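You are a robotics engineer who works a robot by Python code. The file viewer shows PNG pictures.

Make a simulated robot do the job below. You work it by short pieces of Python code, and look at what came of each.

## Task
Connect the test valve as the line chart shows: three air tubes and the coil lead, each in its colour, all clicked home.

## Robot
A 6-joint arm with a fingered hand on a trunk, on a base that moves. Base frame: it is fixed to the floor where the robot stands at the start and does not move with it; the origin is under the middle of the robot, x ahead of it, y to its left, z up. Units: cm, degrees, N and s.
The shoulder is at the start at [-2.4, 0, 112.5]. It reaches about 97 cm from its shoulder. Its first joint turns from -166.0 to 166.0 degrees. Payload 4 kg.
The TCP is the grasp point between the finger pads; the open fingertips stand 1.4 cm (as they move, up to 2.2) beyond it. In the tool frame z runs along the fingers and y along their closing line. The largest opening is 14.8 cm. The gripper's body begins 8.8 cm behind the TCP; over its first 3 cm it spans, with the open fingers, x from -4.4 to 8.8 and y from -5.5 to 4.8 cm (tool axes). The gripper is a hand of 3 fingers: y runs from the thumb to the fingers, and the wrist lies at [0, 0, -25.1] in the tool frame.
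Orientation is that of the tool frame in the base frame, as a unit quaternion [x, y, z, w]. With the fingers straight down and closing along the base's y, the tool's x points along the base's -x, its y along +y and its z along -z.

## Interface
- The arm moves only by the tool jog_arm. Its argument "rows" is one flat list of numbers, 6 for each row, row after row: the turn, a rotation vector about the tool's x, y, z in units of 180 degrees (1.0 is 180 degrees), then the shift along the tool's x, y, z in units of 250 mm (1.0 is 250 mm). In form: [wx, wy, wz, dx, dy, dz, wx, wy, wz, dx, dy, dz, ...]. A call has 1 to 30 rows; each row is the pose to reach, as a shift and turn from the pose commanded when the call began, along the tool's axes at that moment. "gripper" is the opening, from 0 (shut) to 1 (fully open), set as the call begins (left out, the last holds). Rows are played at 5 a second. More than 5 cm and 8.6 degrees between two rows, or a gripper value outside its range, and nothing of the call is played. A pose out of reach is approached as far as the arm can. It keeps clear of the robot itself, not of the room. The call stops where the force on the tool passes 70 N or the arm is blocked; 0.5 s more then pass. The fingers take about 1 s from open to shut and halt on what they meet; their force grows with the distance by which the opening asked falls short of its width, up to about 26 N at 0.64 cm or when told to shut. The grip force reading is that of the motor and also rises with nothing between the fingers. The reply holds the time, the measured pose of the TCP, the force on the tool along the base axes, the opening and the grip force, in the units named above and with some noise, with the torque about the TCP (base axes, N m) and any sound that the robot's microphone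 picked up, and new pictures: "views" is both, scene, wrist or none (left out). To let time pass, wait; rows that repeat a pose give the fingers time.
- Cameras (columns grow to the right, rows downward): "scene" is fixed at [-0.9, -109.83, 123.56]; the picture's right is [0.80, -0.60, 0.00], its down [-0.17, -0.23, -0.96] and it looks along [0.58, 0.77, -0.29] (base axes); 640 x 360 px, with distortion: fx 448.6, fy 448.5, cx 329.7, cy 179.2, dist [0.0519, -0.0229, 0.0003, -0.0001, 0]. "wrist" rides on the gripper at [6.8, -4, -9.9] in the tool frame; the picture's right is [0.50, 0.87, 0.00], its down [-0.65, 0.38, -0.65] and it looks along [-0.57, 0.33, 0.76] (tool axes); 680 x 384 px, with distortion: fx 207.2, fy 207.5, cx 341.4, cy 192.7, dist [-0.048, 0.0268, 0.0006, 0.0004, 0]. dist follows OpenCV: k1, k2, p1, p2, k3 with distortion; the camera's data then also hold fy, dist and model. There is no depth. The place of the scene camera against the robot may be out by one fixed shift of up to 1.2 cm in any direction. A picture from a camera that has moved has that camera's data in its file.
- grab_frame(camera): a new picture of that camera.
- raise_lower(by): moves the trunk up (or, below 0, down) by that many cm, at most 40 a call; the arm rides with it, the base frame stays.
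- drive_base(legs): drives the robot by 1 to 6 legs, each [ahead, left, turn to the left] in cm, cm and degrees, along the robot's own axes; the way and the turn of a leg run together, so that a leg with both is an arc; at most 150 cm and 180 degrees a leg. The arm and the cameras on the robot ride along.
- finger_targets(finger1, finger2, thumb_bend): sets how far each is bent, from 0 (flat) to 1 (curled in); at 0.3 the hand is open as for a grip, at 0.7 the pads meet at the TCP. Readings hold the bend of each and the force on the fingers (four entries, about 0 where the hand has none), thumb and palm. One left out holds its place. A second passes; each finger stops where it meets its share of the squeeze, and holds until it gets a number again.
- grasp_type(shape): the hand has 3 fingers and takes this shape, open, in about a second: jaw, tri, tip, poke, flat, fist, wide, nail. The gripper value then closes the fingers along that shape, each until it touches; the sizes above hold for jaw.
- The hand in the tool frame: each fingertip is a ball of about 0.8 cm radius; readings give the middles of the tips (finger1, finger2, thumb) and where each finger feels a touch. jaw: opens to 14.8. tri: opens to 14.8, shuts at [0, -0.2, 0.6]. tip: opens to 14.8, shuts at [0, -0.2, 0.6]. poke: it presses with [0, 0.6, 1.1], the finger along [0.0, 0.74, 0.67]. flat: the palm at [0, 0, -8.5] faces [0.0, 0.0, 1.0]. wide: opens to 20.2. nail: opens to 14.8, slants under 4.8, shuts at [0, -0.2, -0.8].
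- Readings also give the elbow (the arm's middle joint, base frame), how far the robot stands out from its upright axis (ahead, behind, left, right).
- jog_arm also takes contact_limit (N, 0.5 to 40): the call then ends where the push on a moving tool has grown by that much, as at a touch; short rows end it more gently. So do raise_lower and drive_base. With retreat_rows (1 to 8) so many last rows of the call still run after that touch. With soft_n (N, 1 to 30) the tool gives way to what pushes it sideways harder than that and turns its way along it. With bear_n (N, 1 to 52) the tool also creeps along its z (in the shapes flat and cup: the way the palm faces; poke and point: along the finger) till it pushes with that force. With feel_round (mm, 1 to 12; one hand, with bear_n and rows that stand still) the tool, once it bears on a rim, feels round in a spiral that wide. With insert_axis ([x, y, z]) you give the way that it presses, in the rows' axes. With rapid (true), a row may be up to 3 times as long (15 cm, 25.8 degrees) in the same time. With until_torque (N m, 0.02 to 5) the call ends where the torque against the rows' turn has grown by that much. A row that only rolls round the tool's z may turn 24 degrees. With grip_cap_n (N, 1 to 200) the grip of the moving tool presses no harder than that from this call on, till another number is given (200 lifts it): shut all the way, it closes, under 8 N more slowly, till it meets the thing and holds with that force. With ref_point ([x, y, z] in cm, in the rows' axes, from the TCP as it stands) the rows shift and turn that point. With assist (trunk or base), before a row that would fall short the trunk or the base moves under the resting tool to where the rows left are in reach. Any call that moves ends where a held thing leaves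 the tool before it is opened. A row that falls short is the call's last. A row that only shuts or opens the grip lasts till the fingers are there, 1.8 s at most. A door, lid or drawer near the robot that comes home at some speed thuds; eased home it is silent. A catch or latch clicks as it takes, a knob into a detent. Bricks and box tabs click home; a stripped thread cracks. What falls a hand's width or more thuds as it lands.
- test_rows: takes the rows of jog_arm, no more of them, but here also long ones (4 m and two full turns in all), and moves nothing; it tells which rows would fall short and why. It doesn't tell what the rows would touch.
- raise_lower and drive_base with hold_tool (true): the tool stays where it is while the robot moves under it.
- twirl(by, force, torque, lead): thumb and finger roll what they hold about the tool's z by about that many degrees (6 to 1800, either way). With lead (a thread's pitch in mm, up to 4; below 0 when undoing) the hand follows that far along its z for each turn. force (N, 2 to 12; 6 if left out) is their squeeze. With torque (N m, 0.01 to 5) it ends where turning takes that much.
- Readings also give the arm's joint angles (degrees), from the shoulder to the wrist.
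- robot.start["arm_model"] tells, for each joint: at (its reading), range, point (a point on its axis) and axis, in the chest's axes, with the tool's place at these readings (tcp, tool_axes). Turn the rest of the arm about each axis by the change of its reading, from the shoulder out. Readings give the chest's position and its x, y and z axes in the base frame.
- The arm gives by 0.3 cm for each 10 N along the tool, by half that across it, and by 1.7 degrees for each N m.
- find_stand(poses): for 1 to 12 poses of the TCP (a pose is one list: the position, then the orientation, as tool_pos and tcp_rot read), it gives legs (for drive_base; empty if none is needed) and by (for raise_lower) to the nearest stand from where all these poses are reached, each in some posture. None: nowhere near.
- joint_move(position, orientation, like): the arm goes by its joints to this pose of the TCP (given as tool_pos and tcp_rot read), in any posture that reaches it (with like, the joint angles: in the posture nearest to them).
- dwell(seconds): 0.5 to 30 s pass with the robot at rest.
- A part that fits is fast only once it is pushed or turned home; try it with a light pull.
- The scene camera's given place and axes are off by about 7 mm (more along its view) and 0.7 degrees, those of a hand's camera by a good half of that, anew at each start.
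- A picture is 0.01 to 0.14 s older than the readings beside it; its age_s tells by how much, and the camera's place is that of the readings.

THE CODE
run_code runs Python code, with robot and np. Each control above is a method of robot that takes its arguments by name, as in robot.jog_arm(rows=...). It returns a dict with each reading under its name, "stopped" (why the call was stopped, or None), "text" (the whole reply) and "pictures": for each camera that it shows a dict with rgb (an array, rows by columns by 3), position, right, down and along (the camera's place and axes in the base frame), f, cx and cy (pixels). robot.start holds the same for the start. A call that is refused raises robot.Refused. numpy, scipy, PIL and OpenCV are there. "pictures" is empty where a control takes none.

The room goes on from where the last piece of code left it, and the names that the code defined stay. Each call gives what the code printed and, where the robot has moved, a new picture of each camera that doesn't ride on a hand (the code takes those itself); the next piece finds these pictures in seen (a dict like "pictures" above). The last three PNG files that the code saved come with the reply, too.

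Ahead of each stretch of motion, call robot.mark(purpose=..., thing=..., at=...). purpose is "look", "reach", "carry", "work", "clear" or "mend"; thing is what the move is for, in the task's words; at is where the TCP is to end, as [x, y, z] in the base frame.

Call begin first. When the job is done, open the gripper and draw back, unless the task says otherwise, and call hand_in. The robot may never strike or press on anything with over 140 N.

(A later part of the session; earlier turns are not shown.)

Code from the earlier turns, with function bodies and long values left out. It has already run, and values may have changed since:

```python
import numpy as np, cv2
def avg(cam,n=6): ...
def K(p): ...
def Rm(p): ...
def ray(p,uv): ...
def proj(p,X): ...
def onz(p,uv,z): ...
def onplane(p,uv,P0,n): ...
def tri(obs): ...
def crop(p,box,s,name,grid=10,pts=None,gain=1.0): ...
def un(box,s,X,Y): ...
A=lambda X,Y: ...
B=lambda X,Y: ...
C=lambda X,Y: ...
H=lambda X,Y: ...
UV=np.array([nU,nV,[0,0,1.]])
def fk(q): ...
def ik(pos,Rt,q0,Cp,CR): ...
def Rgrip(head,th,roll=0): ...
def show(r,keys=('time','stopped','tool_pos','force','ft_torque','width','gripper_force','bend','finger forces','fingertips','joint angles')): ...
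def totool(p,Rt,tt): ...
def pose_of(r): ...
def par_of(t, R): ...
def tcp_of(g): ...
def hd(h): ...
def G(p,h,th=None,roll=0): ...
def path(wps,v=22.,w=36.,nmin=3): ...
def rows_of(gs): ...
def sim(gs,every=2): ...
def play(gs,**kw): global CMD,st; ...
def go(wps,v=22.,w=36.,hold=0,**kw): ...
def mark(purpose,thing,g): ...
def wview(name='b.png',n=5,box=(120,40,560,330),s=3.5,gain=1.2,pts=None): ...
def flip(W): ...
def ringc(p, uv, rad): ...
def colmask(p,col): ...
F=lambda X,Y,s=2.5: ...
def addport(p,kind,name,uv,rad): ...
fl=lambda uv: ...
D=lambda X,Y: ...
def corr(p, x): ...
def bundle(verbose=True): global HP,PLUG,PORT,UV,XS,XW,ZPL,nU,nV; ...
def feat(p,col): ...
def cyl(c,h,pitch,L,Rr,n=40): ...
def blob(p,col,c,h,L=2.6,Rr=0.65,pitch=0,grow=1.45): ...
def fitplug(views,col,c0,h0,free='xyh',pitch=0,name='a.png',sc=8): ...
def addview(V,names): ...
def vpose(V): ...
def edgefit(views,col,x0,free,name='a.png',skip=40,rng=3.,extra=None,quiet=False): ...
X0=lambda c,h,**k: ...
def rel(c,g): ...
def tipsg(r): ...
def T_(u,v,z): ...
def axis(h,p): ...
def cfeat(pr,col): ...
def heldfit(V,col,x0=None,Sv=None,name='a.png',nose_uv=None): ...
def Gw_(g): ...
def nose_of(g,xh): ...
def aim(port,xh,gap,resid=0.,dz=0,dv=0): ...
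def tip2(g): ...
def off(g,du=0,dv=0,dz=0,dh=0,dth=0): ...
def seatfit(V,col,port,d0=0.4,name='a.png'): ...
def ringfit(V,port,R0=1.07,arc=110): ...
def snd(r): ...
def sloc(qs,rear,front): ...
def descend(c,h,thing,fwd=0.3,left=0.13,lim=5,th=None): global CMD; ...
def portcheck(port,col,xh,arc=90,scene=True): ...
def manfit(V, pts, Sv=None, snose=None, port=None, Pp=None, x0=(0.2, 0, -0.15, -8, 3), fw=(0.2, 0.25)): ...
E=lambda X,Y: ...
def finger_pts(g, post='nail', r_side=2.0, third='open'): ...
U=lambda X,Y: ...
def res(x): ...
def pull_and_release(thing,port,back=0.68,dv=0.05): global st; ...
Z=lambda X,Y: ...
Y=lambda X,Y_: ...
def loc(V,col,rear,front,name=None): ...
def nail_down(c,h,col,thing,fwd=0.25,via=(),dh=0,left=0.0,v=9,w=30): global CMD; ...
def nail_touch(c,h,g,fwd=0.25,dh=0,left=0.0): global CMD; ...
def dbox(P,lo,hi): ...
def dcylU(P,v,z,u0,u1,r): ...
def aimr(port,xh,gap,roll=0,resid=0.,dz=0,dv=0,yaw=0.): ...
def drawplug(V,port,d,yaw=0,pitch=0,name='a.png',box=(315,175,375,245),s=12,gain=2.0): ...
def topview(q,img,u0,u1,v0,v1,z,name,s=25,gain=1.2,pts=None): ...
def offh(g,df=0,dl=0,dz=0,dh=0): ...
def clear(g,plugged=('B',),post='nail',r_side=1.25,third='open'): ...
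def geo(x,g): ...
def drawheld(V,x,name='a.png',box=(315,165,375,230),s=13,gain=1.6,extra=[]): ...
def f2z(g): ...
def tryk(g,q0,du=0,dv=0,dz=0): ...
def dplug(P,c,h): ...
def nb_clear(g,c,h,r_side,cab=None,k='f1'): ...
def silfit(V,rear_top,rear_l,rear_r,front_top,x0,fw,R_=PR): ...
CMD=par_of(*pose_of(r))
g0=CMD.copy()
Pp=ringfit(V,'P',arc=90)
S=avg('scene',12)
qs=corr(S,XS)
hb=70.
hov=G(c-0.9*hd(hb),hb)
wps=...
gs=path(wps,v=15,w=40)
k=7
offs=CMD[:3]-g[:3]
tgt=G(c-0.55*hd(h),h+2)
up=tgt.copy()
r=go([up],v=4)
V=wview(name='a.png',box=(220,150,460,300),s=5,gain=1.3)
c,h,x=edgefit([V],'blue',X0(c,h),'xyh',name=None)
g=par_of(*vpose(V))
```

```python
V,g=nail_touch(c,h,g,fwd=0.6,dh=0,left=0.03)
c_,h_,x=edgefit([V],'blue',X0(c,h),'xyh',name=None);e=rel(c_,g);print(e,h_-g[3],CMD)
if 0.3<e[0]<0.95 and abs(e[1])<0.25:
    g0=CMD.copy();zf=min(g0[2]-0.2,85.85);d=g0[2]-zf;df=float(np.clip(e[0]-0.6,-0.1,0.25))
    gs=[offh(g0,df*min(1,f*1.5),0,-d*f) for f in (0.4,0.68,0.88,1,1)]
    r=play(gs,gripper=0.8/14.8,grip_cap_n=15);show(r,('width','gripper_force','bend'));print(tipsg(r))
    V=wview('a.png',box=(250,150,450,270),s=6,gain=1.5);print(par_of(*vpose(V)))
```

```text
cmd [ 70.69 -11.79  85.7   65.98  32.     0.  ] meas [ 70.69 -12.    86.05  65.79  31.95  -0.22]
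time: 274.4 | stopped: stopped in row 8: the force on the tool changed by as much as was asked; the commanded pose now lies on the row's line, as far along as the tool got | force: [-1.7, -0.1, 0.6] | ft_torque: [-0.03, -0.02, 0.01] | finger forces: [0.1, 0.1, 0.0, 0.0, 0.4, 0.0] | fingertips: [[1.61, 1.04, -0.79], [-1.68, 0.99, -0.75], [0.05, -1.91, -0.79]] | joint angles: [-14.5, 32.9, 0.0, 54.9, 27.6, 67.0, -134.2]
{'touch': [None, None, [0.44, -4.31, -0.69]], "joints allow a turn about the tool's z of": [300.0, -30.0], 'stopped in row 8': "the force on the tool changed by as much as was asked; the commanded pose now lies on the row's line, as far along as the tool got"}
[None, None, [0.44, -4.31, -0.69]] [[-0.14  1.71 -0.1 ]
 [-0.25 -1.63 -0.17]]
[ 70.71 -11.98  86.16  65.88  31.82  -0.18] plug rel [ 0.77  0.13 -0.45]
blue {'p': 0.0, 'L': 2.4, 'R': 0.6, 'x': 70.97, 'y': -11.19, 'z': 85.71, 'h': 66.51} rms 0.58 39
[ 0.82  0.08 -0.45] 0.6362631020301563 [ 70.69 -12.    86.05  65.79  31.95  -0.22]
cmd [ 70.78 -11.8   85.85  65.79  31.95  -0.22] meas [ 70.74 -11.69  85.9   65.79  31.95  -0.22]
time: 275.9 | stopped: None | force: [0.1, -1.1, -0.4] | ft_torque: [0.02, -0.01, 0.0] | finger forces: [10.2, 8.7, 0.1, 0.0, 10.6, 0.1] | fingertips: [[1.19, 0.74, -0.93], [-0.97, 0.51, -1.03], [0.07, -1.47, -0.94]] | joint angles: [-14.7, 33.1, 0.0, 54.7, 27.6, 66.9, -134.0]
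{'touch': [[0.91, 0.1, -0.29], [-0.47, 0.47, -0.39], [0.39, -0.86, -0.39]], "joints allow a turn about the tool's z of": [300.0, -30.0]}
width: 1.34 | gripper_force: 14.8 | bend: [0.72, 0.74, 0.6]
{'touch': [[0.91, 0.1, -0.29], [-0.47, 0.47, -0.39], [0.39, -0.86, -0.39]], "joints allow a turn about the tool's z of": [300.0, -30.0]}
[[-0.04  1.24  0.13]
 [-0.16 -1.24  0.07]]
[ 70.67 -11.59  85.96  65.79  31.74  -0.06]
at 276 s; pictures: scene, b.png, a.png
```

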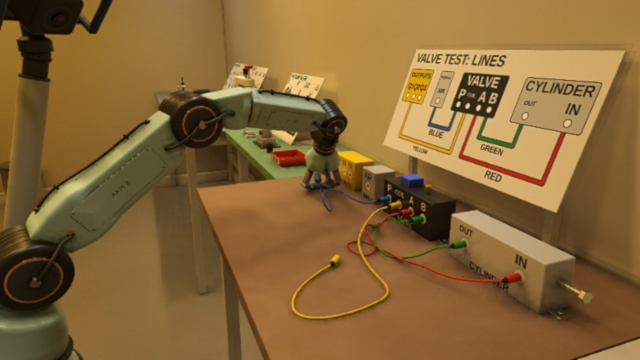

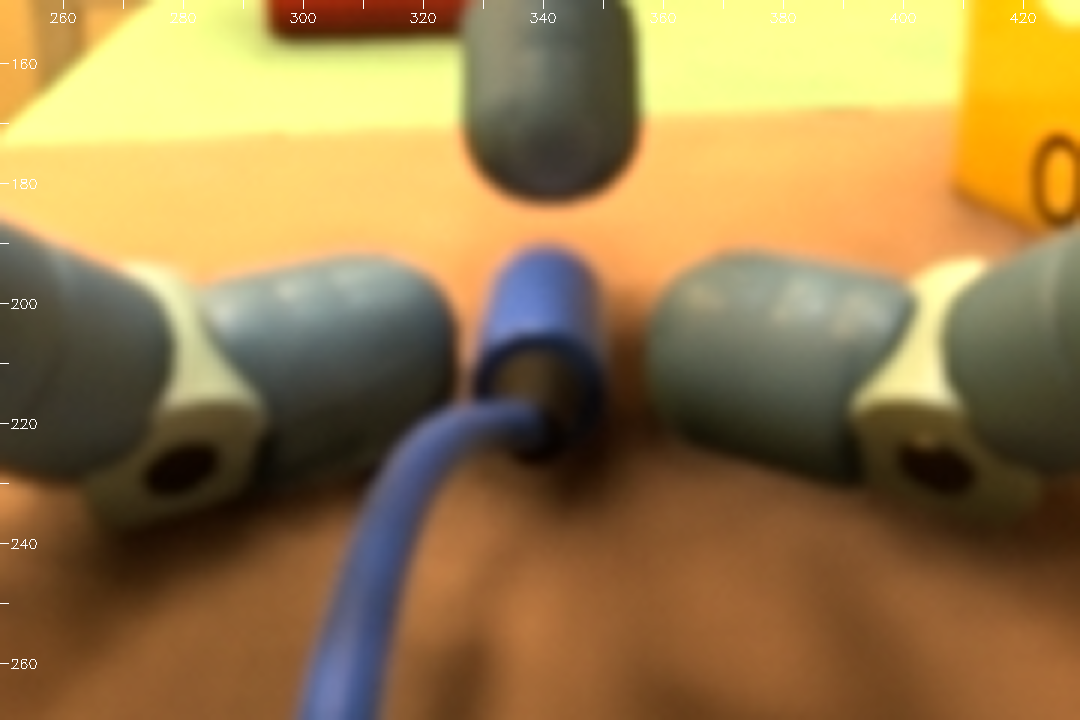

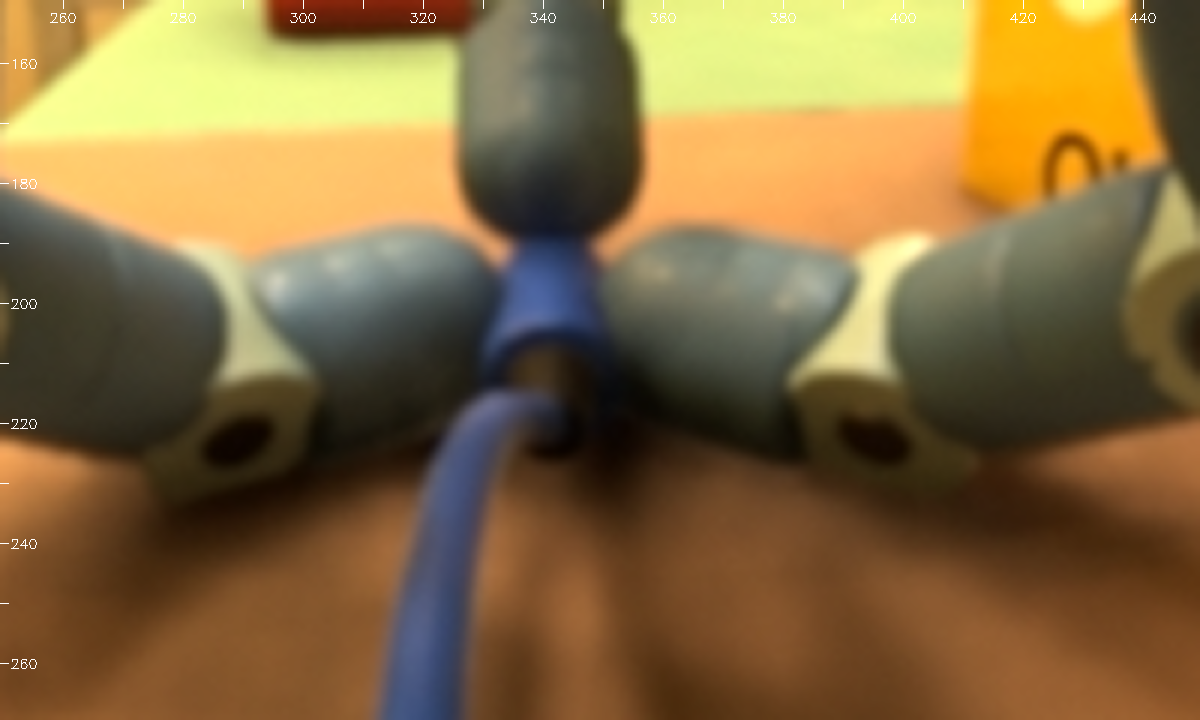

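```python
g0=CMD.copy()
r=play([offh(g0,0,0,-0.07),offh(g0,0,0,-0.1)],grip_cap_n=18.5);show(r,('width','gripper_force','bend'));print(tipsg(r))
assert r['stopped'] is None and r['finger forces'][0]>9 and r['finger forces'][4]>9
r=robot.finger_targets(finger2=0.0);st=r;show(r,('time','bend','finger forces','fingertips','force'))
g0=CMD.copy()
tg=off(g0,dz=2.5)
mark('carry','second blue tube plug',tg)
r=play([off(g0,dz=d) for d in (0.2,0.6,1.2,1.9,2.5)],grip_cap_n=200);show(r,('bend','gripper_force'));print(tipsg(r))
V=wview('b.png')
crop(V,(315,165,365,228),16,'a.png',gain=1.3,grid=5)
S=avg('scene',12);qs=corr(S,XS);crop(S,(295,155,400,225),12,'s.png',gain=1.3)
```

```text
cmd [ 70.78 -11.8   85.75  65.79  31.95  -0.22] meas [ 70.77 -11.83  85.93  65.79  31.95  -0.22]
time: 276.6 | stopped: None | force: [-0.3, 0.9, 0.5] | ft_torque: [-0.02, 0.01, -0.02] | finger forces: [13.2, 12.9, 0.0, 0.0, 13.8, 0.1] | fingertips: [[1.19, 0.74, -0.93], [-1.01, 0.63, -1.01], [0.07, -1.47, -0.94]] | joint angles: [-14.6, 33.2, 0.0, 54.6, 27.6, 67.0, -134.1]
{'touch': [[0.88, 0.1, -0.29], [-0.49, 0.43, -0.47], [0.44, -0.88, -0.4]], "joints allow a turn about the tool's z of": [300.0, -30.0]}
width: 1.27 | gripper_force: 18.6 | bend: [0.72, 0.74, 0.6]
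{'touch': [[0.88, 0.1, -0.29], [-0.49, 0.43, -0.47], [0.44, -0.88, -0.4]], "joints allow a turn about the tool's z of": [300.0, -30.0]}
[[-0.04  1.24  0.13]
 [-0.16 -1.24  0.07]]
time: 277.9 | bend: [0.74, 0.52, 0.6] | finger forces: [13.7, 0.0, 0.1, 0.1, 13.8, 0.0] | fingertips: [[0.84, 1.02, -1.0], [-3.78, 2.22, -0.14], [0.03, -1.24, -1.12]] | force: [0.1, 0.7, -0.3]
{'mean force': [0.12, 0.07, 0.14], 'touch': [[0.59, 0.36, -0.58], None, [0.17, -0.68, -0.65]]}
cmd [ 70.78 -11.8   88.25  65.79  31.95  -0.22] meas [ 70.82 -11.86  88.08  65.79  31.95  -0.22]
time: 279.3 | stopped: None | force: [-0.9, -0.7, -0.6] | ft_torque: [-0.02, 0.0, 0.02] | finger forces: [15.2, 0.0, 0.0, 0.0, 15.4, 0.1] | fingertips: [[0.84, 1.02, -1.0], [-6.78, 3.87, -0.12], [0.0, -1.25, -0.93]] | joint angles: [-14.8, 33.0, 0.0, 51.1, 26.9, 70.2, -132.1]
{'touch': [[0.65, 0.44, -0.65], None, [0.21, -0.66, -0.75]], "joints allow a turn about the tool's z of": [300.0, -40.0]}
bend: [0.74, 0.33, 0.61] | gripper_force: 15.0
{'touch': [[0.65, 0.44, -0.65], None, [0.21, -0.66, -0.75]], "joints allow a turn about the tool's z of": [300.0, -40.0]}
[[ 0.3   1.3   0.43]
 [-0.01 -1.08  0.15]]
at 279 s; pictures: scene, b.png, a.png, s.png
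```

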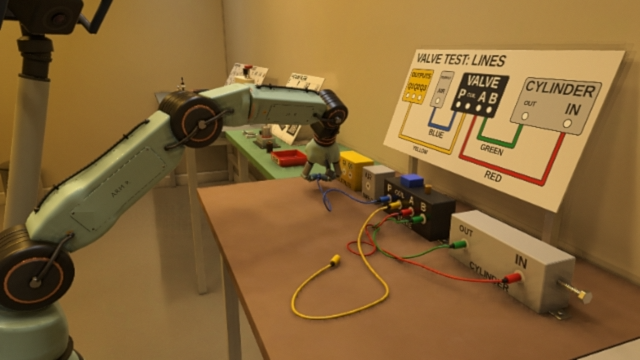

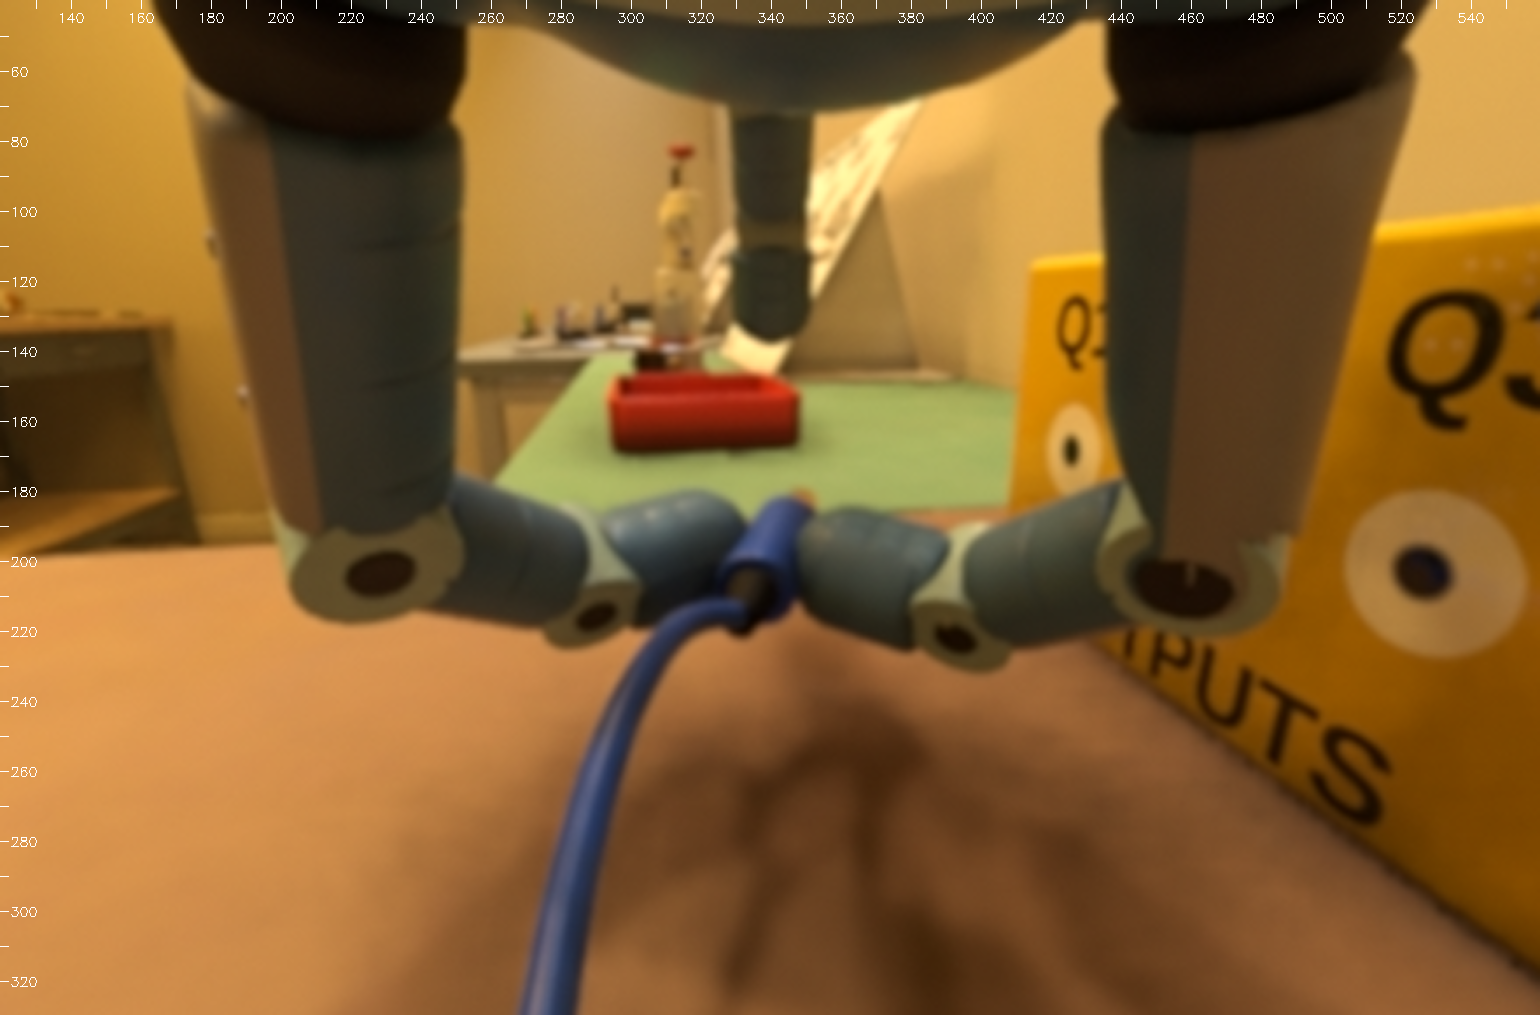

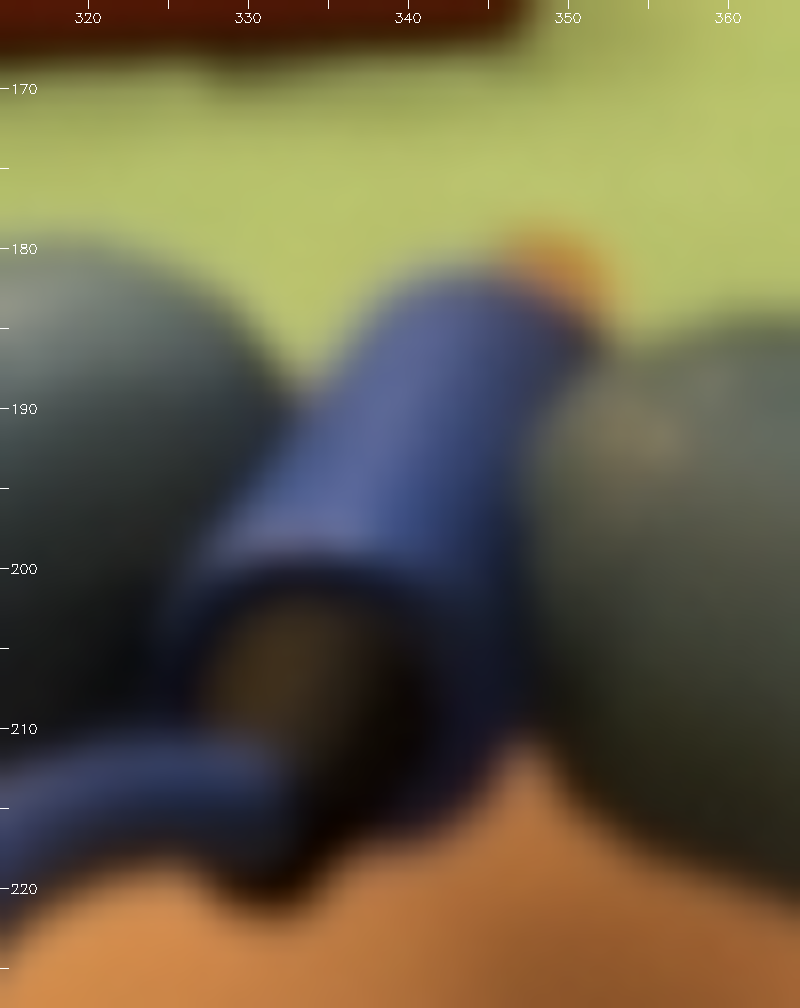

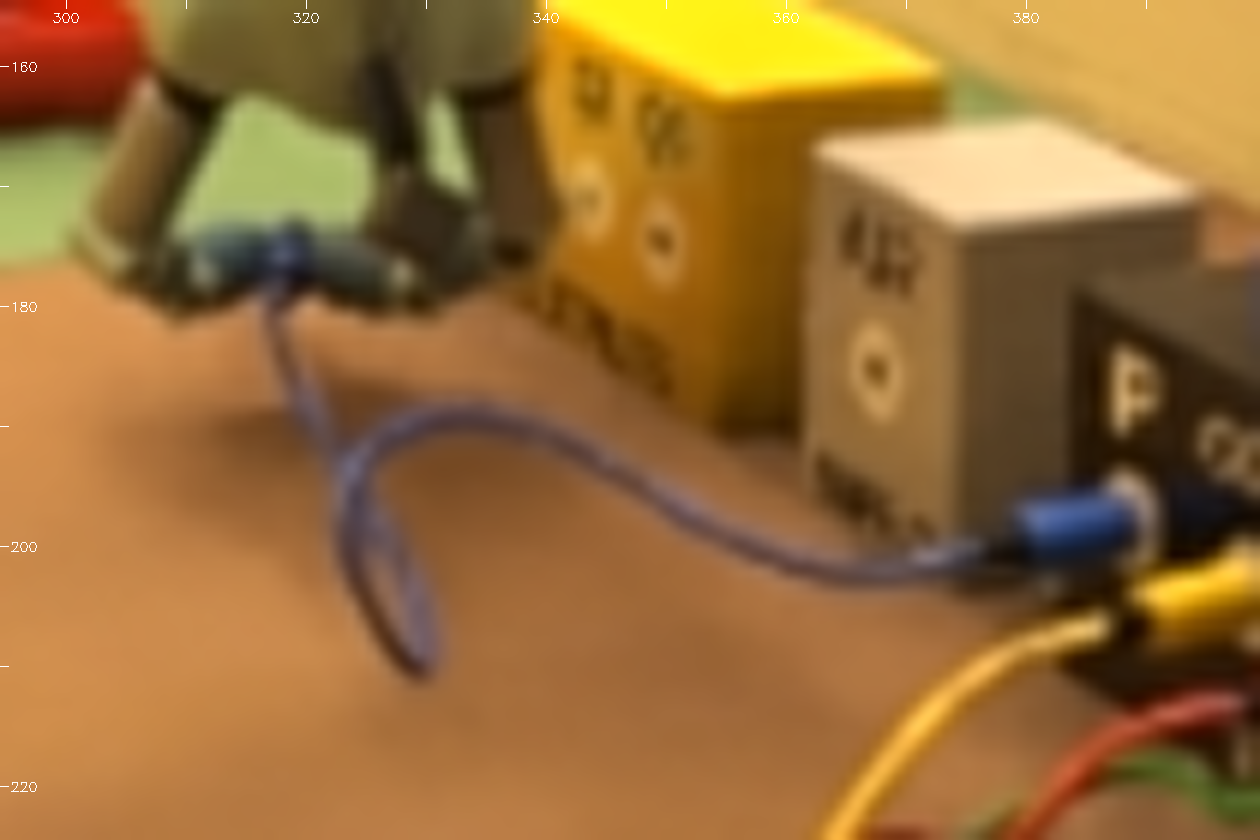

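```python
xh,e=manfit(V,[np.array([334.6,199.0]),np.array([344.0,181.2]),np.array([348.7,179.0])],Pp=PORT['AIR'],x0=(0.5,0,0.1,-13,8),fw=(0.5,0.05))
ga=aimr('AIR',xh,2.6,0,resid=4,dz=1.3);print(ga,clear(ga,('P',)))
mark('carry','second blue tube plug',ga)
r=robot.finger_targets(finger2=0.0);st=r;show(r,('time','bend','finger forces','fingertips'))
wps=[np.r_[T_(70.2,4.5,91.8),50,32,0],np.r_[T_(69.5,-2,93.2),22,30,0],np.r_[T_(70.8,-7.6,92.4),3,28,0],ga]
gs=path(wps,v=12,w=36);print(len(gs));sim(gs,3);print([clear(g_,('P',)) for g_ in gs[::2]])
r=play(gs);show(r,('bend','gripper_force'));print(tipsg(r))
if r['bend'][1]>0.08:
    r=robot.finger_targets(finger2=0.0);st=r;show(r,('time','bend','finger forces','fingertips'))
V=wview('c.png',n=8);g=par_of(*vpose(V));Pp=ringfit(V,'AIR',arc=100);n,a=nose_of(g,xh);print(g,UV@(n-Pp),UV@a)
crop(V,(315,165,370,228),16,'a.png',gain=1.4,grid=5,pts=proj(corr(V,XW),[Pp,n]))
```

```text
in hand [  0.5    0.08   0.15 -14.78   8.89] res [-0.2  0.   0.8 -0.  -0.6 -0.   0. ] nose-port [-6.61 17.87 -0.38]
[ 68.88 -27.05  90.28   0.12  26.94   0.  ] {}
time: 280.3 | bend: [0.73, 0.2, 0.6] | finger forces: [15.6, 0.1, 0.0, 0.0, 15.4, 0.1] | fingertips: [[0.84, 1.02, -1.0], [-8.19, 4.6, -0.37], [-0.03, -1.11, -1.15]]
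{'mean force': [0.11, 0.08, 0.09], 'touch': [[0.57, 0.38, -0.62], None, [0.09, -0.72, -0.78]]}
14
0 [ 70.7 -11.8  88.4  65.3  32.   -0.2] [ -15.   32.    0.   52.   27.   69. -132.] 0.0
3 [ 69.1 -13.3  91.8  49.7  32.    0. ] [ -15.   23.    0.   64.   23.   60. -117.] 0.0
6 [ 67.  -17.7  93.1  28.3  30.6   0. ] [-15.  14.   0.  75.  14.  51. -95.] 0.0
9 [ 66.7 -23.6  92.8   7.   28.6   0. ] [-13.  13.   0.  77.   2.  48. -70.] 0.0
12 [ 68.8 -27.   90.4   0.1  27.    0. ] [-10.  18.   0.  72.  -1.  49. -64.] 0.0
13 [ 68.9 -27.1  90.3   0.1  26.9   0. ] [-10.  18.   0.  72.  -1.  49. -64.] 0.0
[{}, {}, {}, {}, {}, {}, {}]
cmd [ 68.88 -27.05  90.28   0.12  26.94   0.  ] meas [ 68.84 -26.92  90.29   0.11  26.95   0.05]
time: 283.4 | stopped: None | force: [0.0, 0.0, -0.2] | ft_torque: [0.01, 0.0, -0.01] | finger forces: [15.4, 0.0, 0.1, 0.1, 15.1, 0.1] | fingertips: [[0.84, 1.02, -1.0], [-8.33, 4.79, -0.38], [-0.02, -1.16, -1.14]] | joint angles: [-10.5, 18.1, 0.0, 72.0, -0.9, 49.3, -63.8]
{'touch': [[0.66, 0.3, -0.61], None, [0.2, -0.68, -0.88]], "joints allow a turn about the tool's z of": [230.0, -100.0]}
bend: [0.73, 0.18, 0.96] | gripper_force: 15.5
{'touch': [[0.66, 0.3, -0.61], None, [0.2, -0.68, -0.88]], "joints allow a turn about the tool's z of": [230.0, -100.0]}
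[[ 0.3   1.3   0.43]
 [-0.06 -1.01  0.36]]
time: 284.4 | bend: [0.73, 0.05, 0.99] | finger forces: [15.8, 0.0, 0.0, 0.0, 15.1, 0.0] | fingertips: [[0.84, 1.02, -1.0], [-9.49, 5.51, -1.21], [-0.02, -1.16, -1.14]]
{'mean force': [-0.01, 0.24, -0.17], 'touch': [[0.63, 0.32, -0.6], None, [0.2, -0.71, -0.83]]}
AIR ring at [-8.77 89.34] was [-8.72 89.27] rms 0.046 15
[ 69.05 -27.    90.41   0.04  26.89  -0.04] [-2.45  0.13  1.35] [ 1.   -0.    0.07]
at 284 s; pictures: scene, c.png, a.png
```

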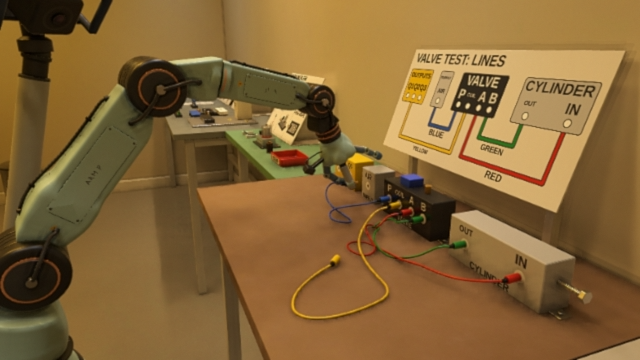

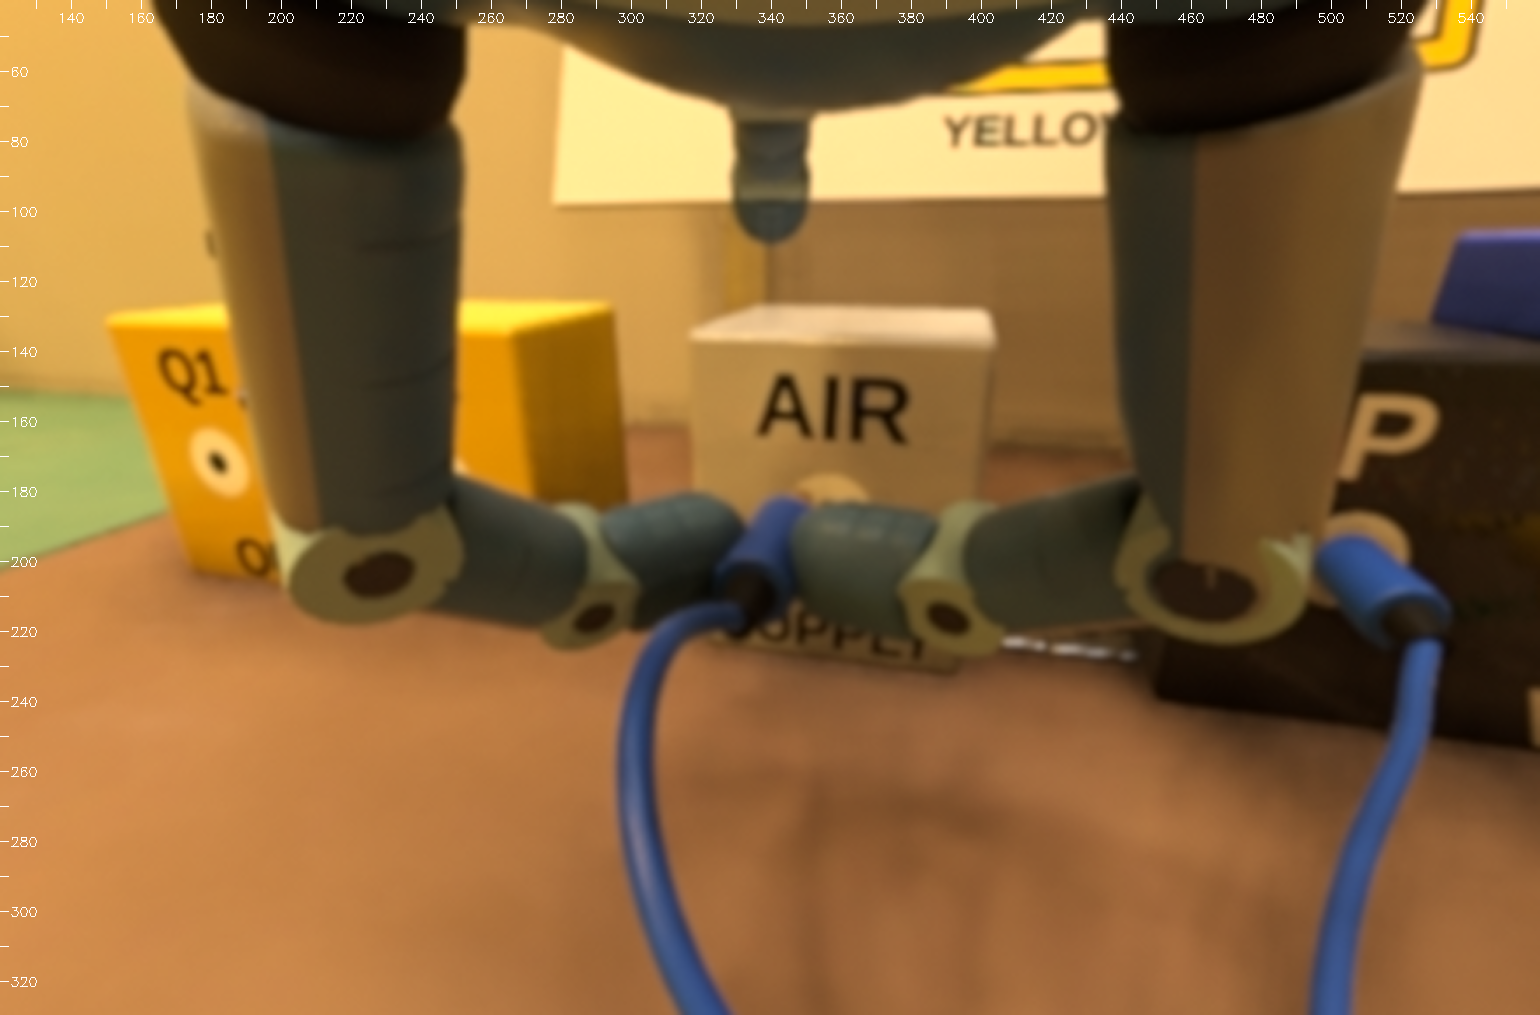

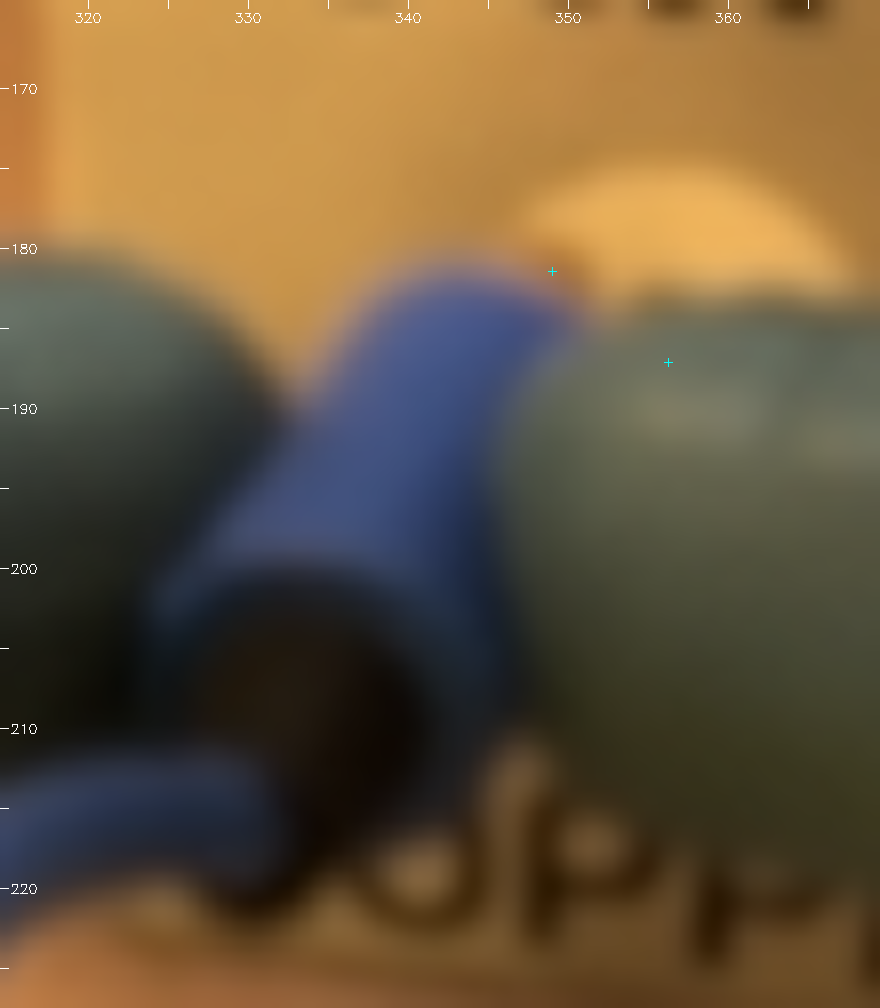

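```python
xh,e=manfit(V,[np.array([334.0,199.7]),np.array([343.5,181.5]),np.array([348.2,179.6])],Pp=Pp,x0=xh,fw=(0.5,0.05))
PORT['AIR']=T_(79.08,-8.75,89.32)
offs=CMD[:3]-g[:3];print(offs)
g1=aimr('AIR',xh,0.3,0,resid=2,dz=0.05);g1[:3]+=offs*0.7
gm=aimr('AIR',xh,1.3,0,resid=3.5,dz=0.45);gm[:3]+=offs*0.7
print(clear(g1,('P',)),f2z(g1),f2z(gm))
mark('carry','second blue tube plug',g1)
r=go([gm,g1],v=3.5,w=15);print(tipsg(r),r['bend'])
V=wview('c.png',n=8);g=par_of(*vpose(V));Pp=ringfit(V,'AIR',arc=70)
n,a=nose_of(g,xh);print(g,UV@(n-Pp),UV@a)
crop(V,(315,160,370,223),16,'a.png',gain=1.5,grid=5,pts=proj(corr(V,XW),[Pp,n]))
```

```text
in hand [  0.5    0.12   0.12 -14.83   8.95] res [-0.2 -0.1  0.9  0.3 -0.6 -0.3 -0. ] nose-port [-2.46  0.17  1.32]
[-0.17 -0.05 -0.13]
{'f2-box': 0.7} [85.74 -6.4  94.41] [84.6  -6.43 95.01]
cmd [ 70.98 -27.73  89.14   0.14  24.82   0.  ] meas [ 71.11 -27.6   89.15   0.29  24.85   0.34]
time: 286.5 | stopped: None | force: [0.8, 0.3, 0.2] | ft_torque: [0.01, -0.02, 0.02] | finger forces: [15.8, 0.0, 0.1, 0.0, 15.2, 0.0] | fingertips: [[0.84, 1.02, -1.0], [-9.58, 5.55, -1.27], [-0.02, -1.16, -1.14]] | joint angles: [-9.7, 24.0, 0.0, 63.3, 0.1, 54.3, -64.9]
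{'touch': [[0.63, 0.41, -0.62], None, [0.19, -0.73, -0.89]], "joints allow a turn about the tool's z of": [230.0, -100.0]}
[[ 0.3   1.3   0.43]
 [-0.06 -1.01  0.36]] [0.73, 0.04, 1.0]
AIR ring at [-8.77 89.34] was [-8.75 89.32] rms 0.01 23
[ 71.09 -27.7   89.25   0.27  24.59   0.41] [-0.31  0.02  0.03] [1.   0.   0.03]
at 286 s; pictures: scene, c.png, a.png
```

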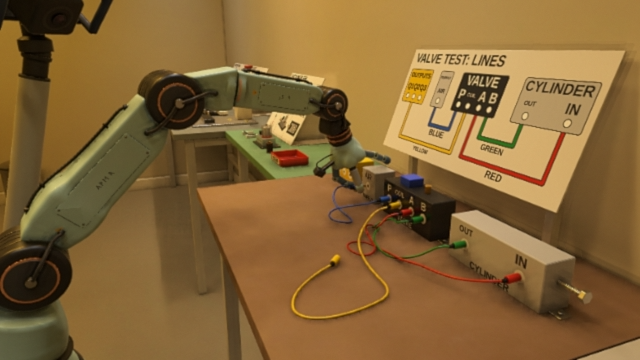

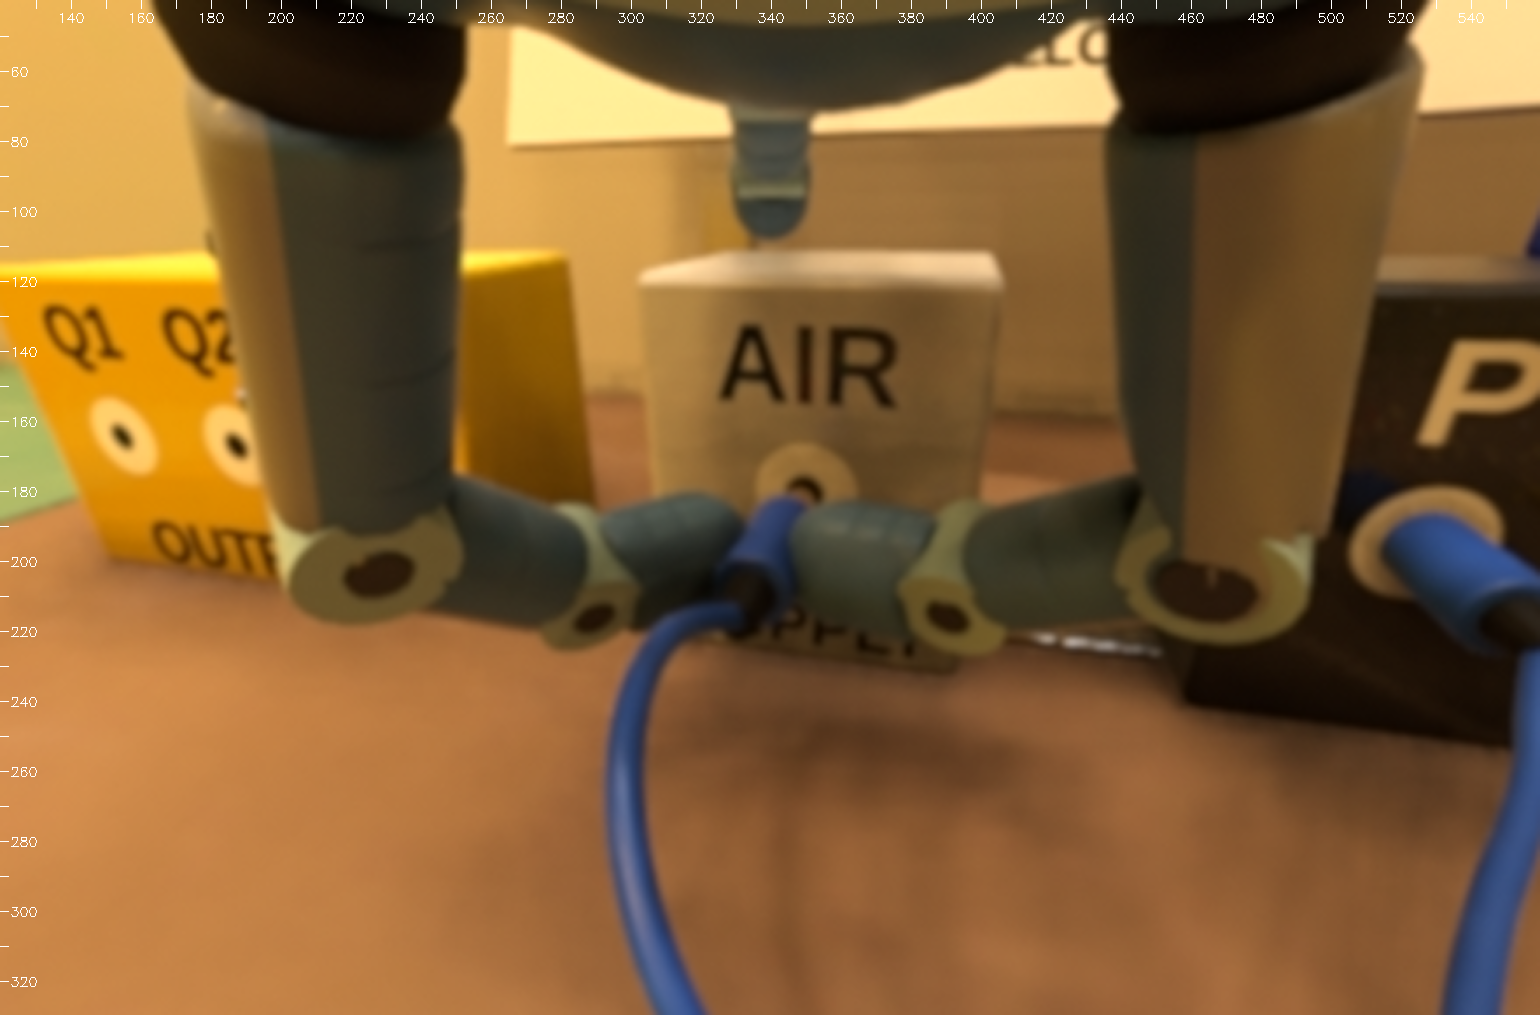

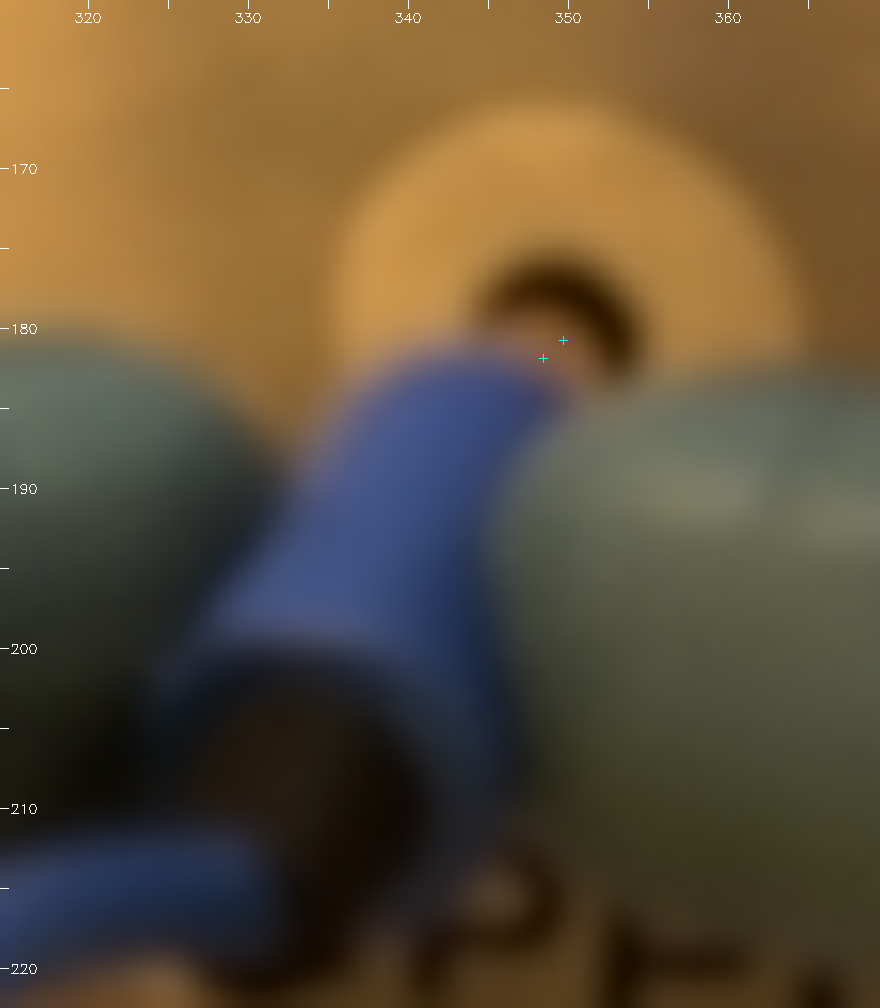

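```python
g0=CMD.copy()
seq=[(0.15,0.0,0.02,0),(0.4,0.0,0.03,0),(0.65,0.01,0.05,-0.3),(0.9,0.04,0.1,-2),(1.15,0.09,0.14,-4.5),(1.4,0.14,0.16,-7.5),(1.65,0.2,0.17,-10.5),(1.88,0.25,0.17,-13),(2.1,0.29,0.17,-14.8),(2.3,0.31,0.17,-15.8),(2.47,0.31,0.17,-16.3),(2.6,0.31,0.17,-16.5),(2.7,0.31,0.17,-16.5)]
gs=[off(g0,*s) for s in seq]
mark('work','blue tube plug into supply port AIR',gs[-1])
r=play(gs,contact_limit=21);print(snd(r),'F uvz',UV@np.array(r['force']));print(tipsg(r))
V=wview('c.png');g=par_of(*vpose(V));Pp=ringfit(V,'AIR',arc=60);PORT['AIR']=Pp;print(g,UV@(g[:3]-Pp))
drawplug(V,'AIR',0.0,gain=2.0)
```

```text
cmd [ 73.67 -28.11  89.31 -16.36  24.82   0.  ] meas [ 73.35 -28.14  89.45 -16.4   24.93   0.29]
time: 289.4 | stopped: None | force: [-10.2, 3.1, 0.3] | ft_torque: [0.01, -0.05, -0.07] | finger forces: [15.1, 0.1, 0.1, 0.1, 16.1, 0.0] | fingertips: [[1.38, 0.4, -0.98], [-9.58, 5.55, -1.27], [-0.03, -1.33, -0.97]] | joint angles: [-12.4, 29.5, 0.0, 53.2, -10.0, 59.7, -42.6]
{'touch': [[1.19, 0.03, -0.55], None, [0.4, -0.91, -0.66]], "joints allow a turn about the tool's z of": [210.0, -130.0], 'heard': 'snap'}
['heard: snap'] F uvz [-10.65   0.45   0.3 ]
[[-0.35  1.04 -0.  ]
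 [-0.04 -1.17  0.18]]
AIR ring at [-8.69 89.4 ] was [-8.75 89.32] rms 0.048 21
[ 73.45 -28.04  89.55 -16.35  24.81   0.22] [-0.95 -0.05  0.15]
at 289 s; pictures: scene, c.png, a.png
```

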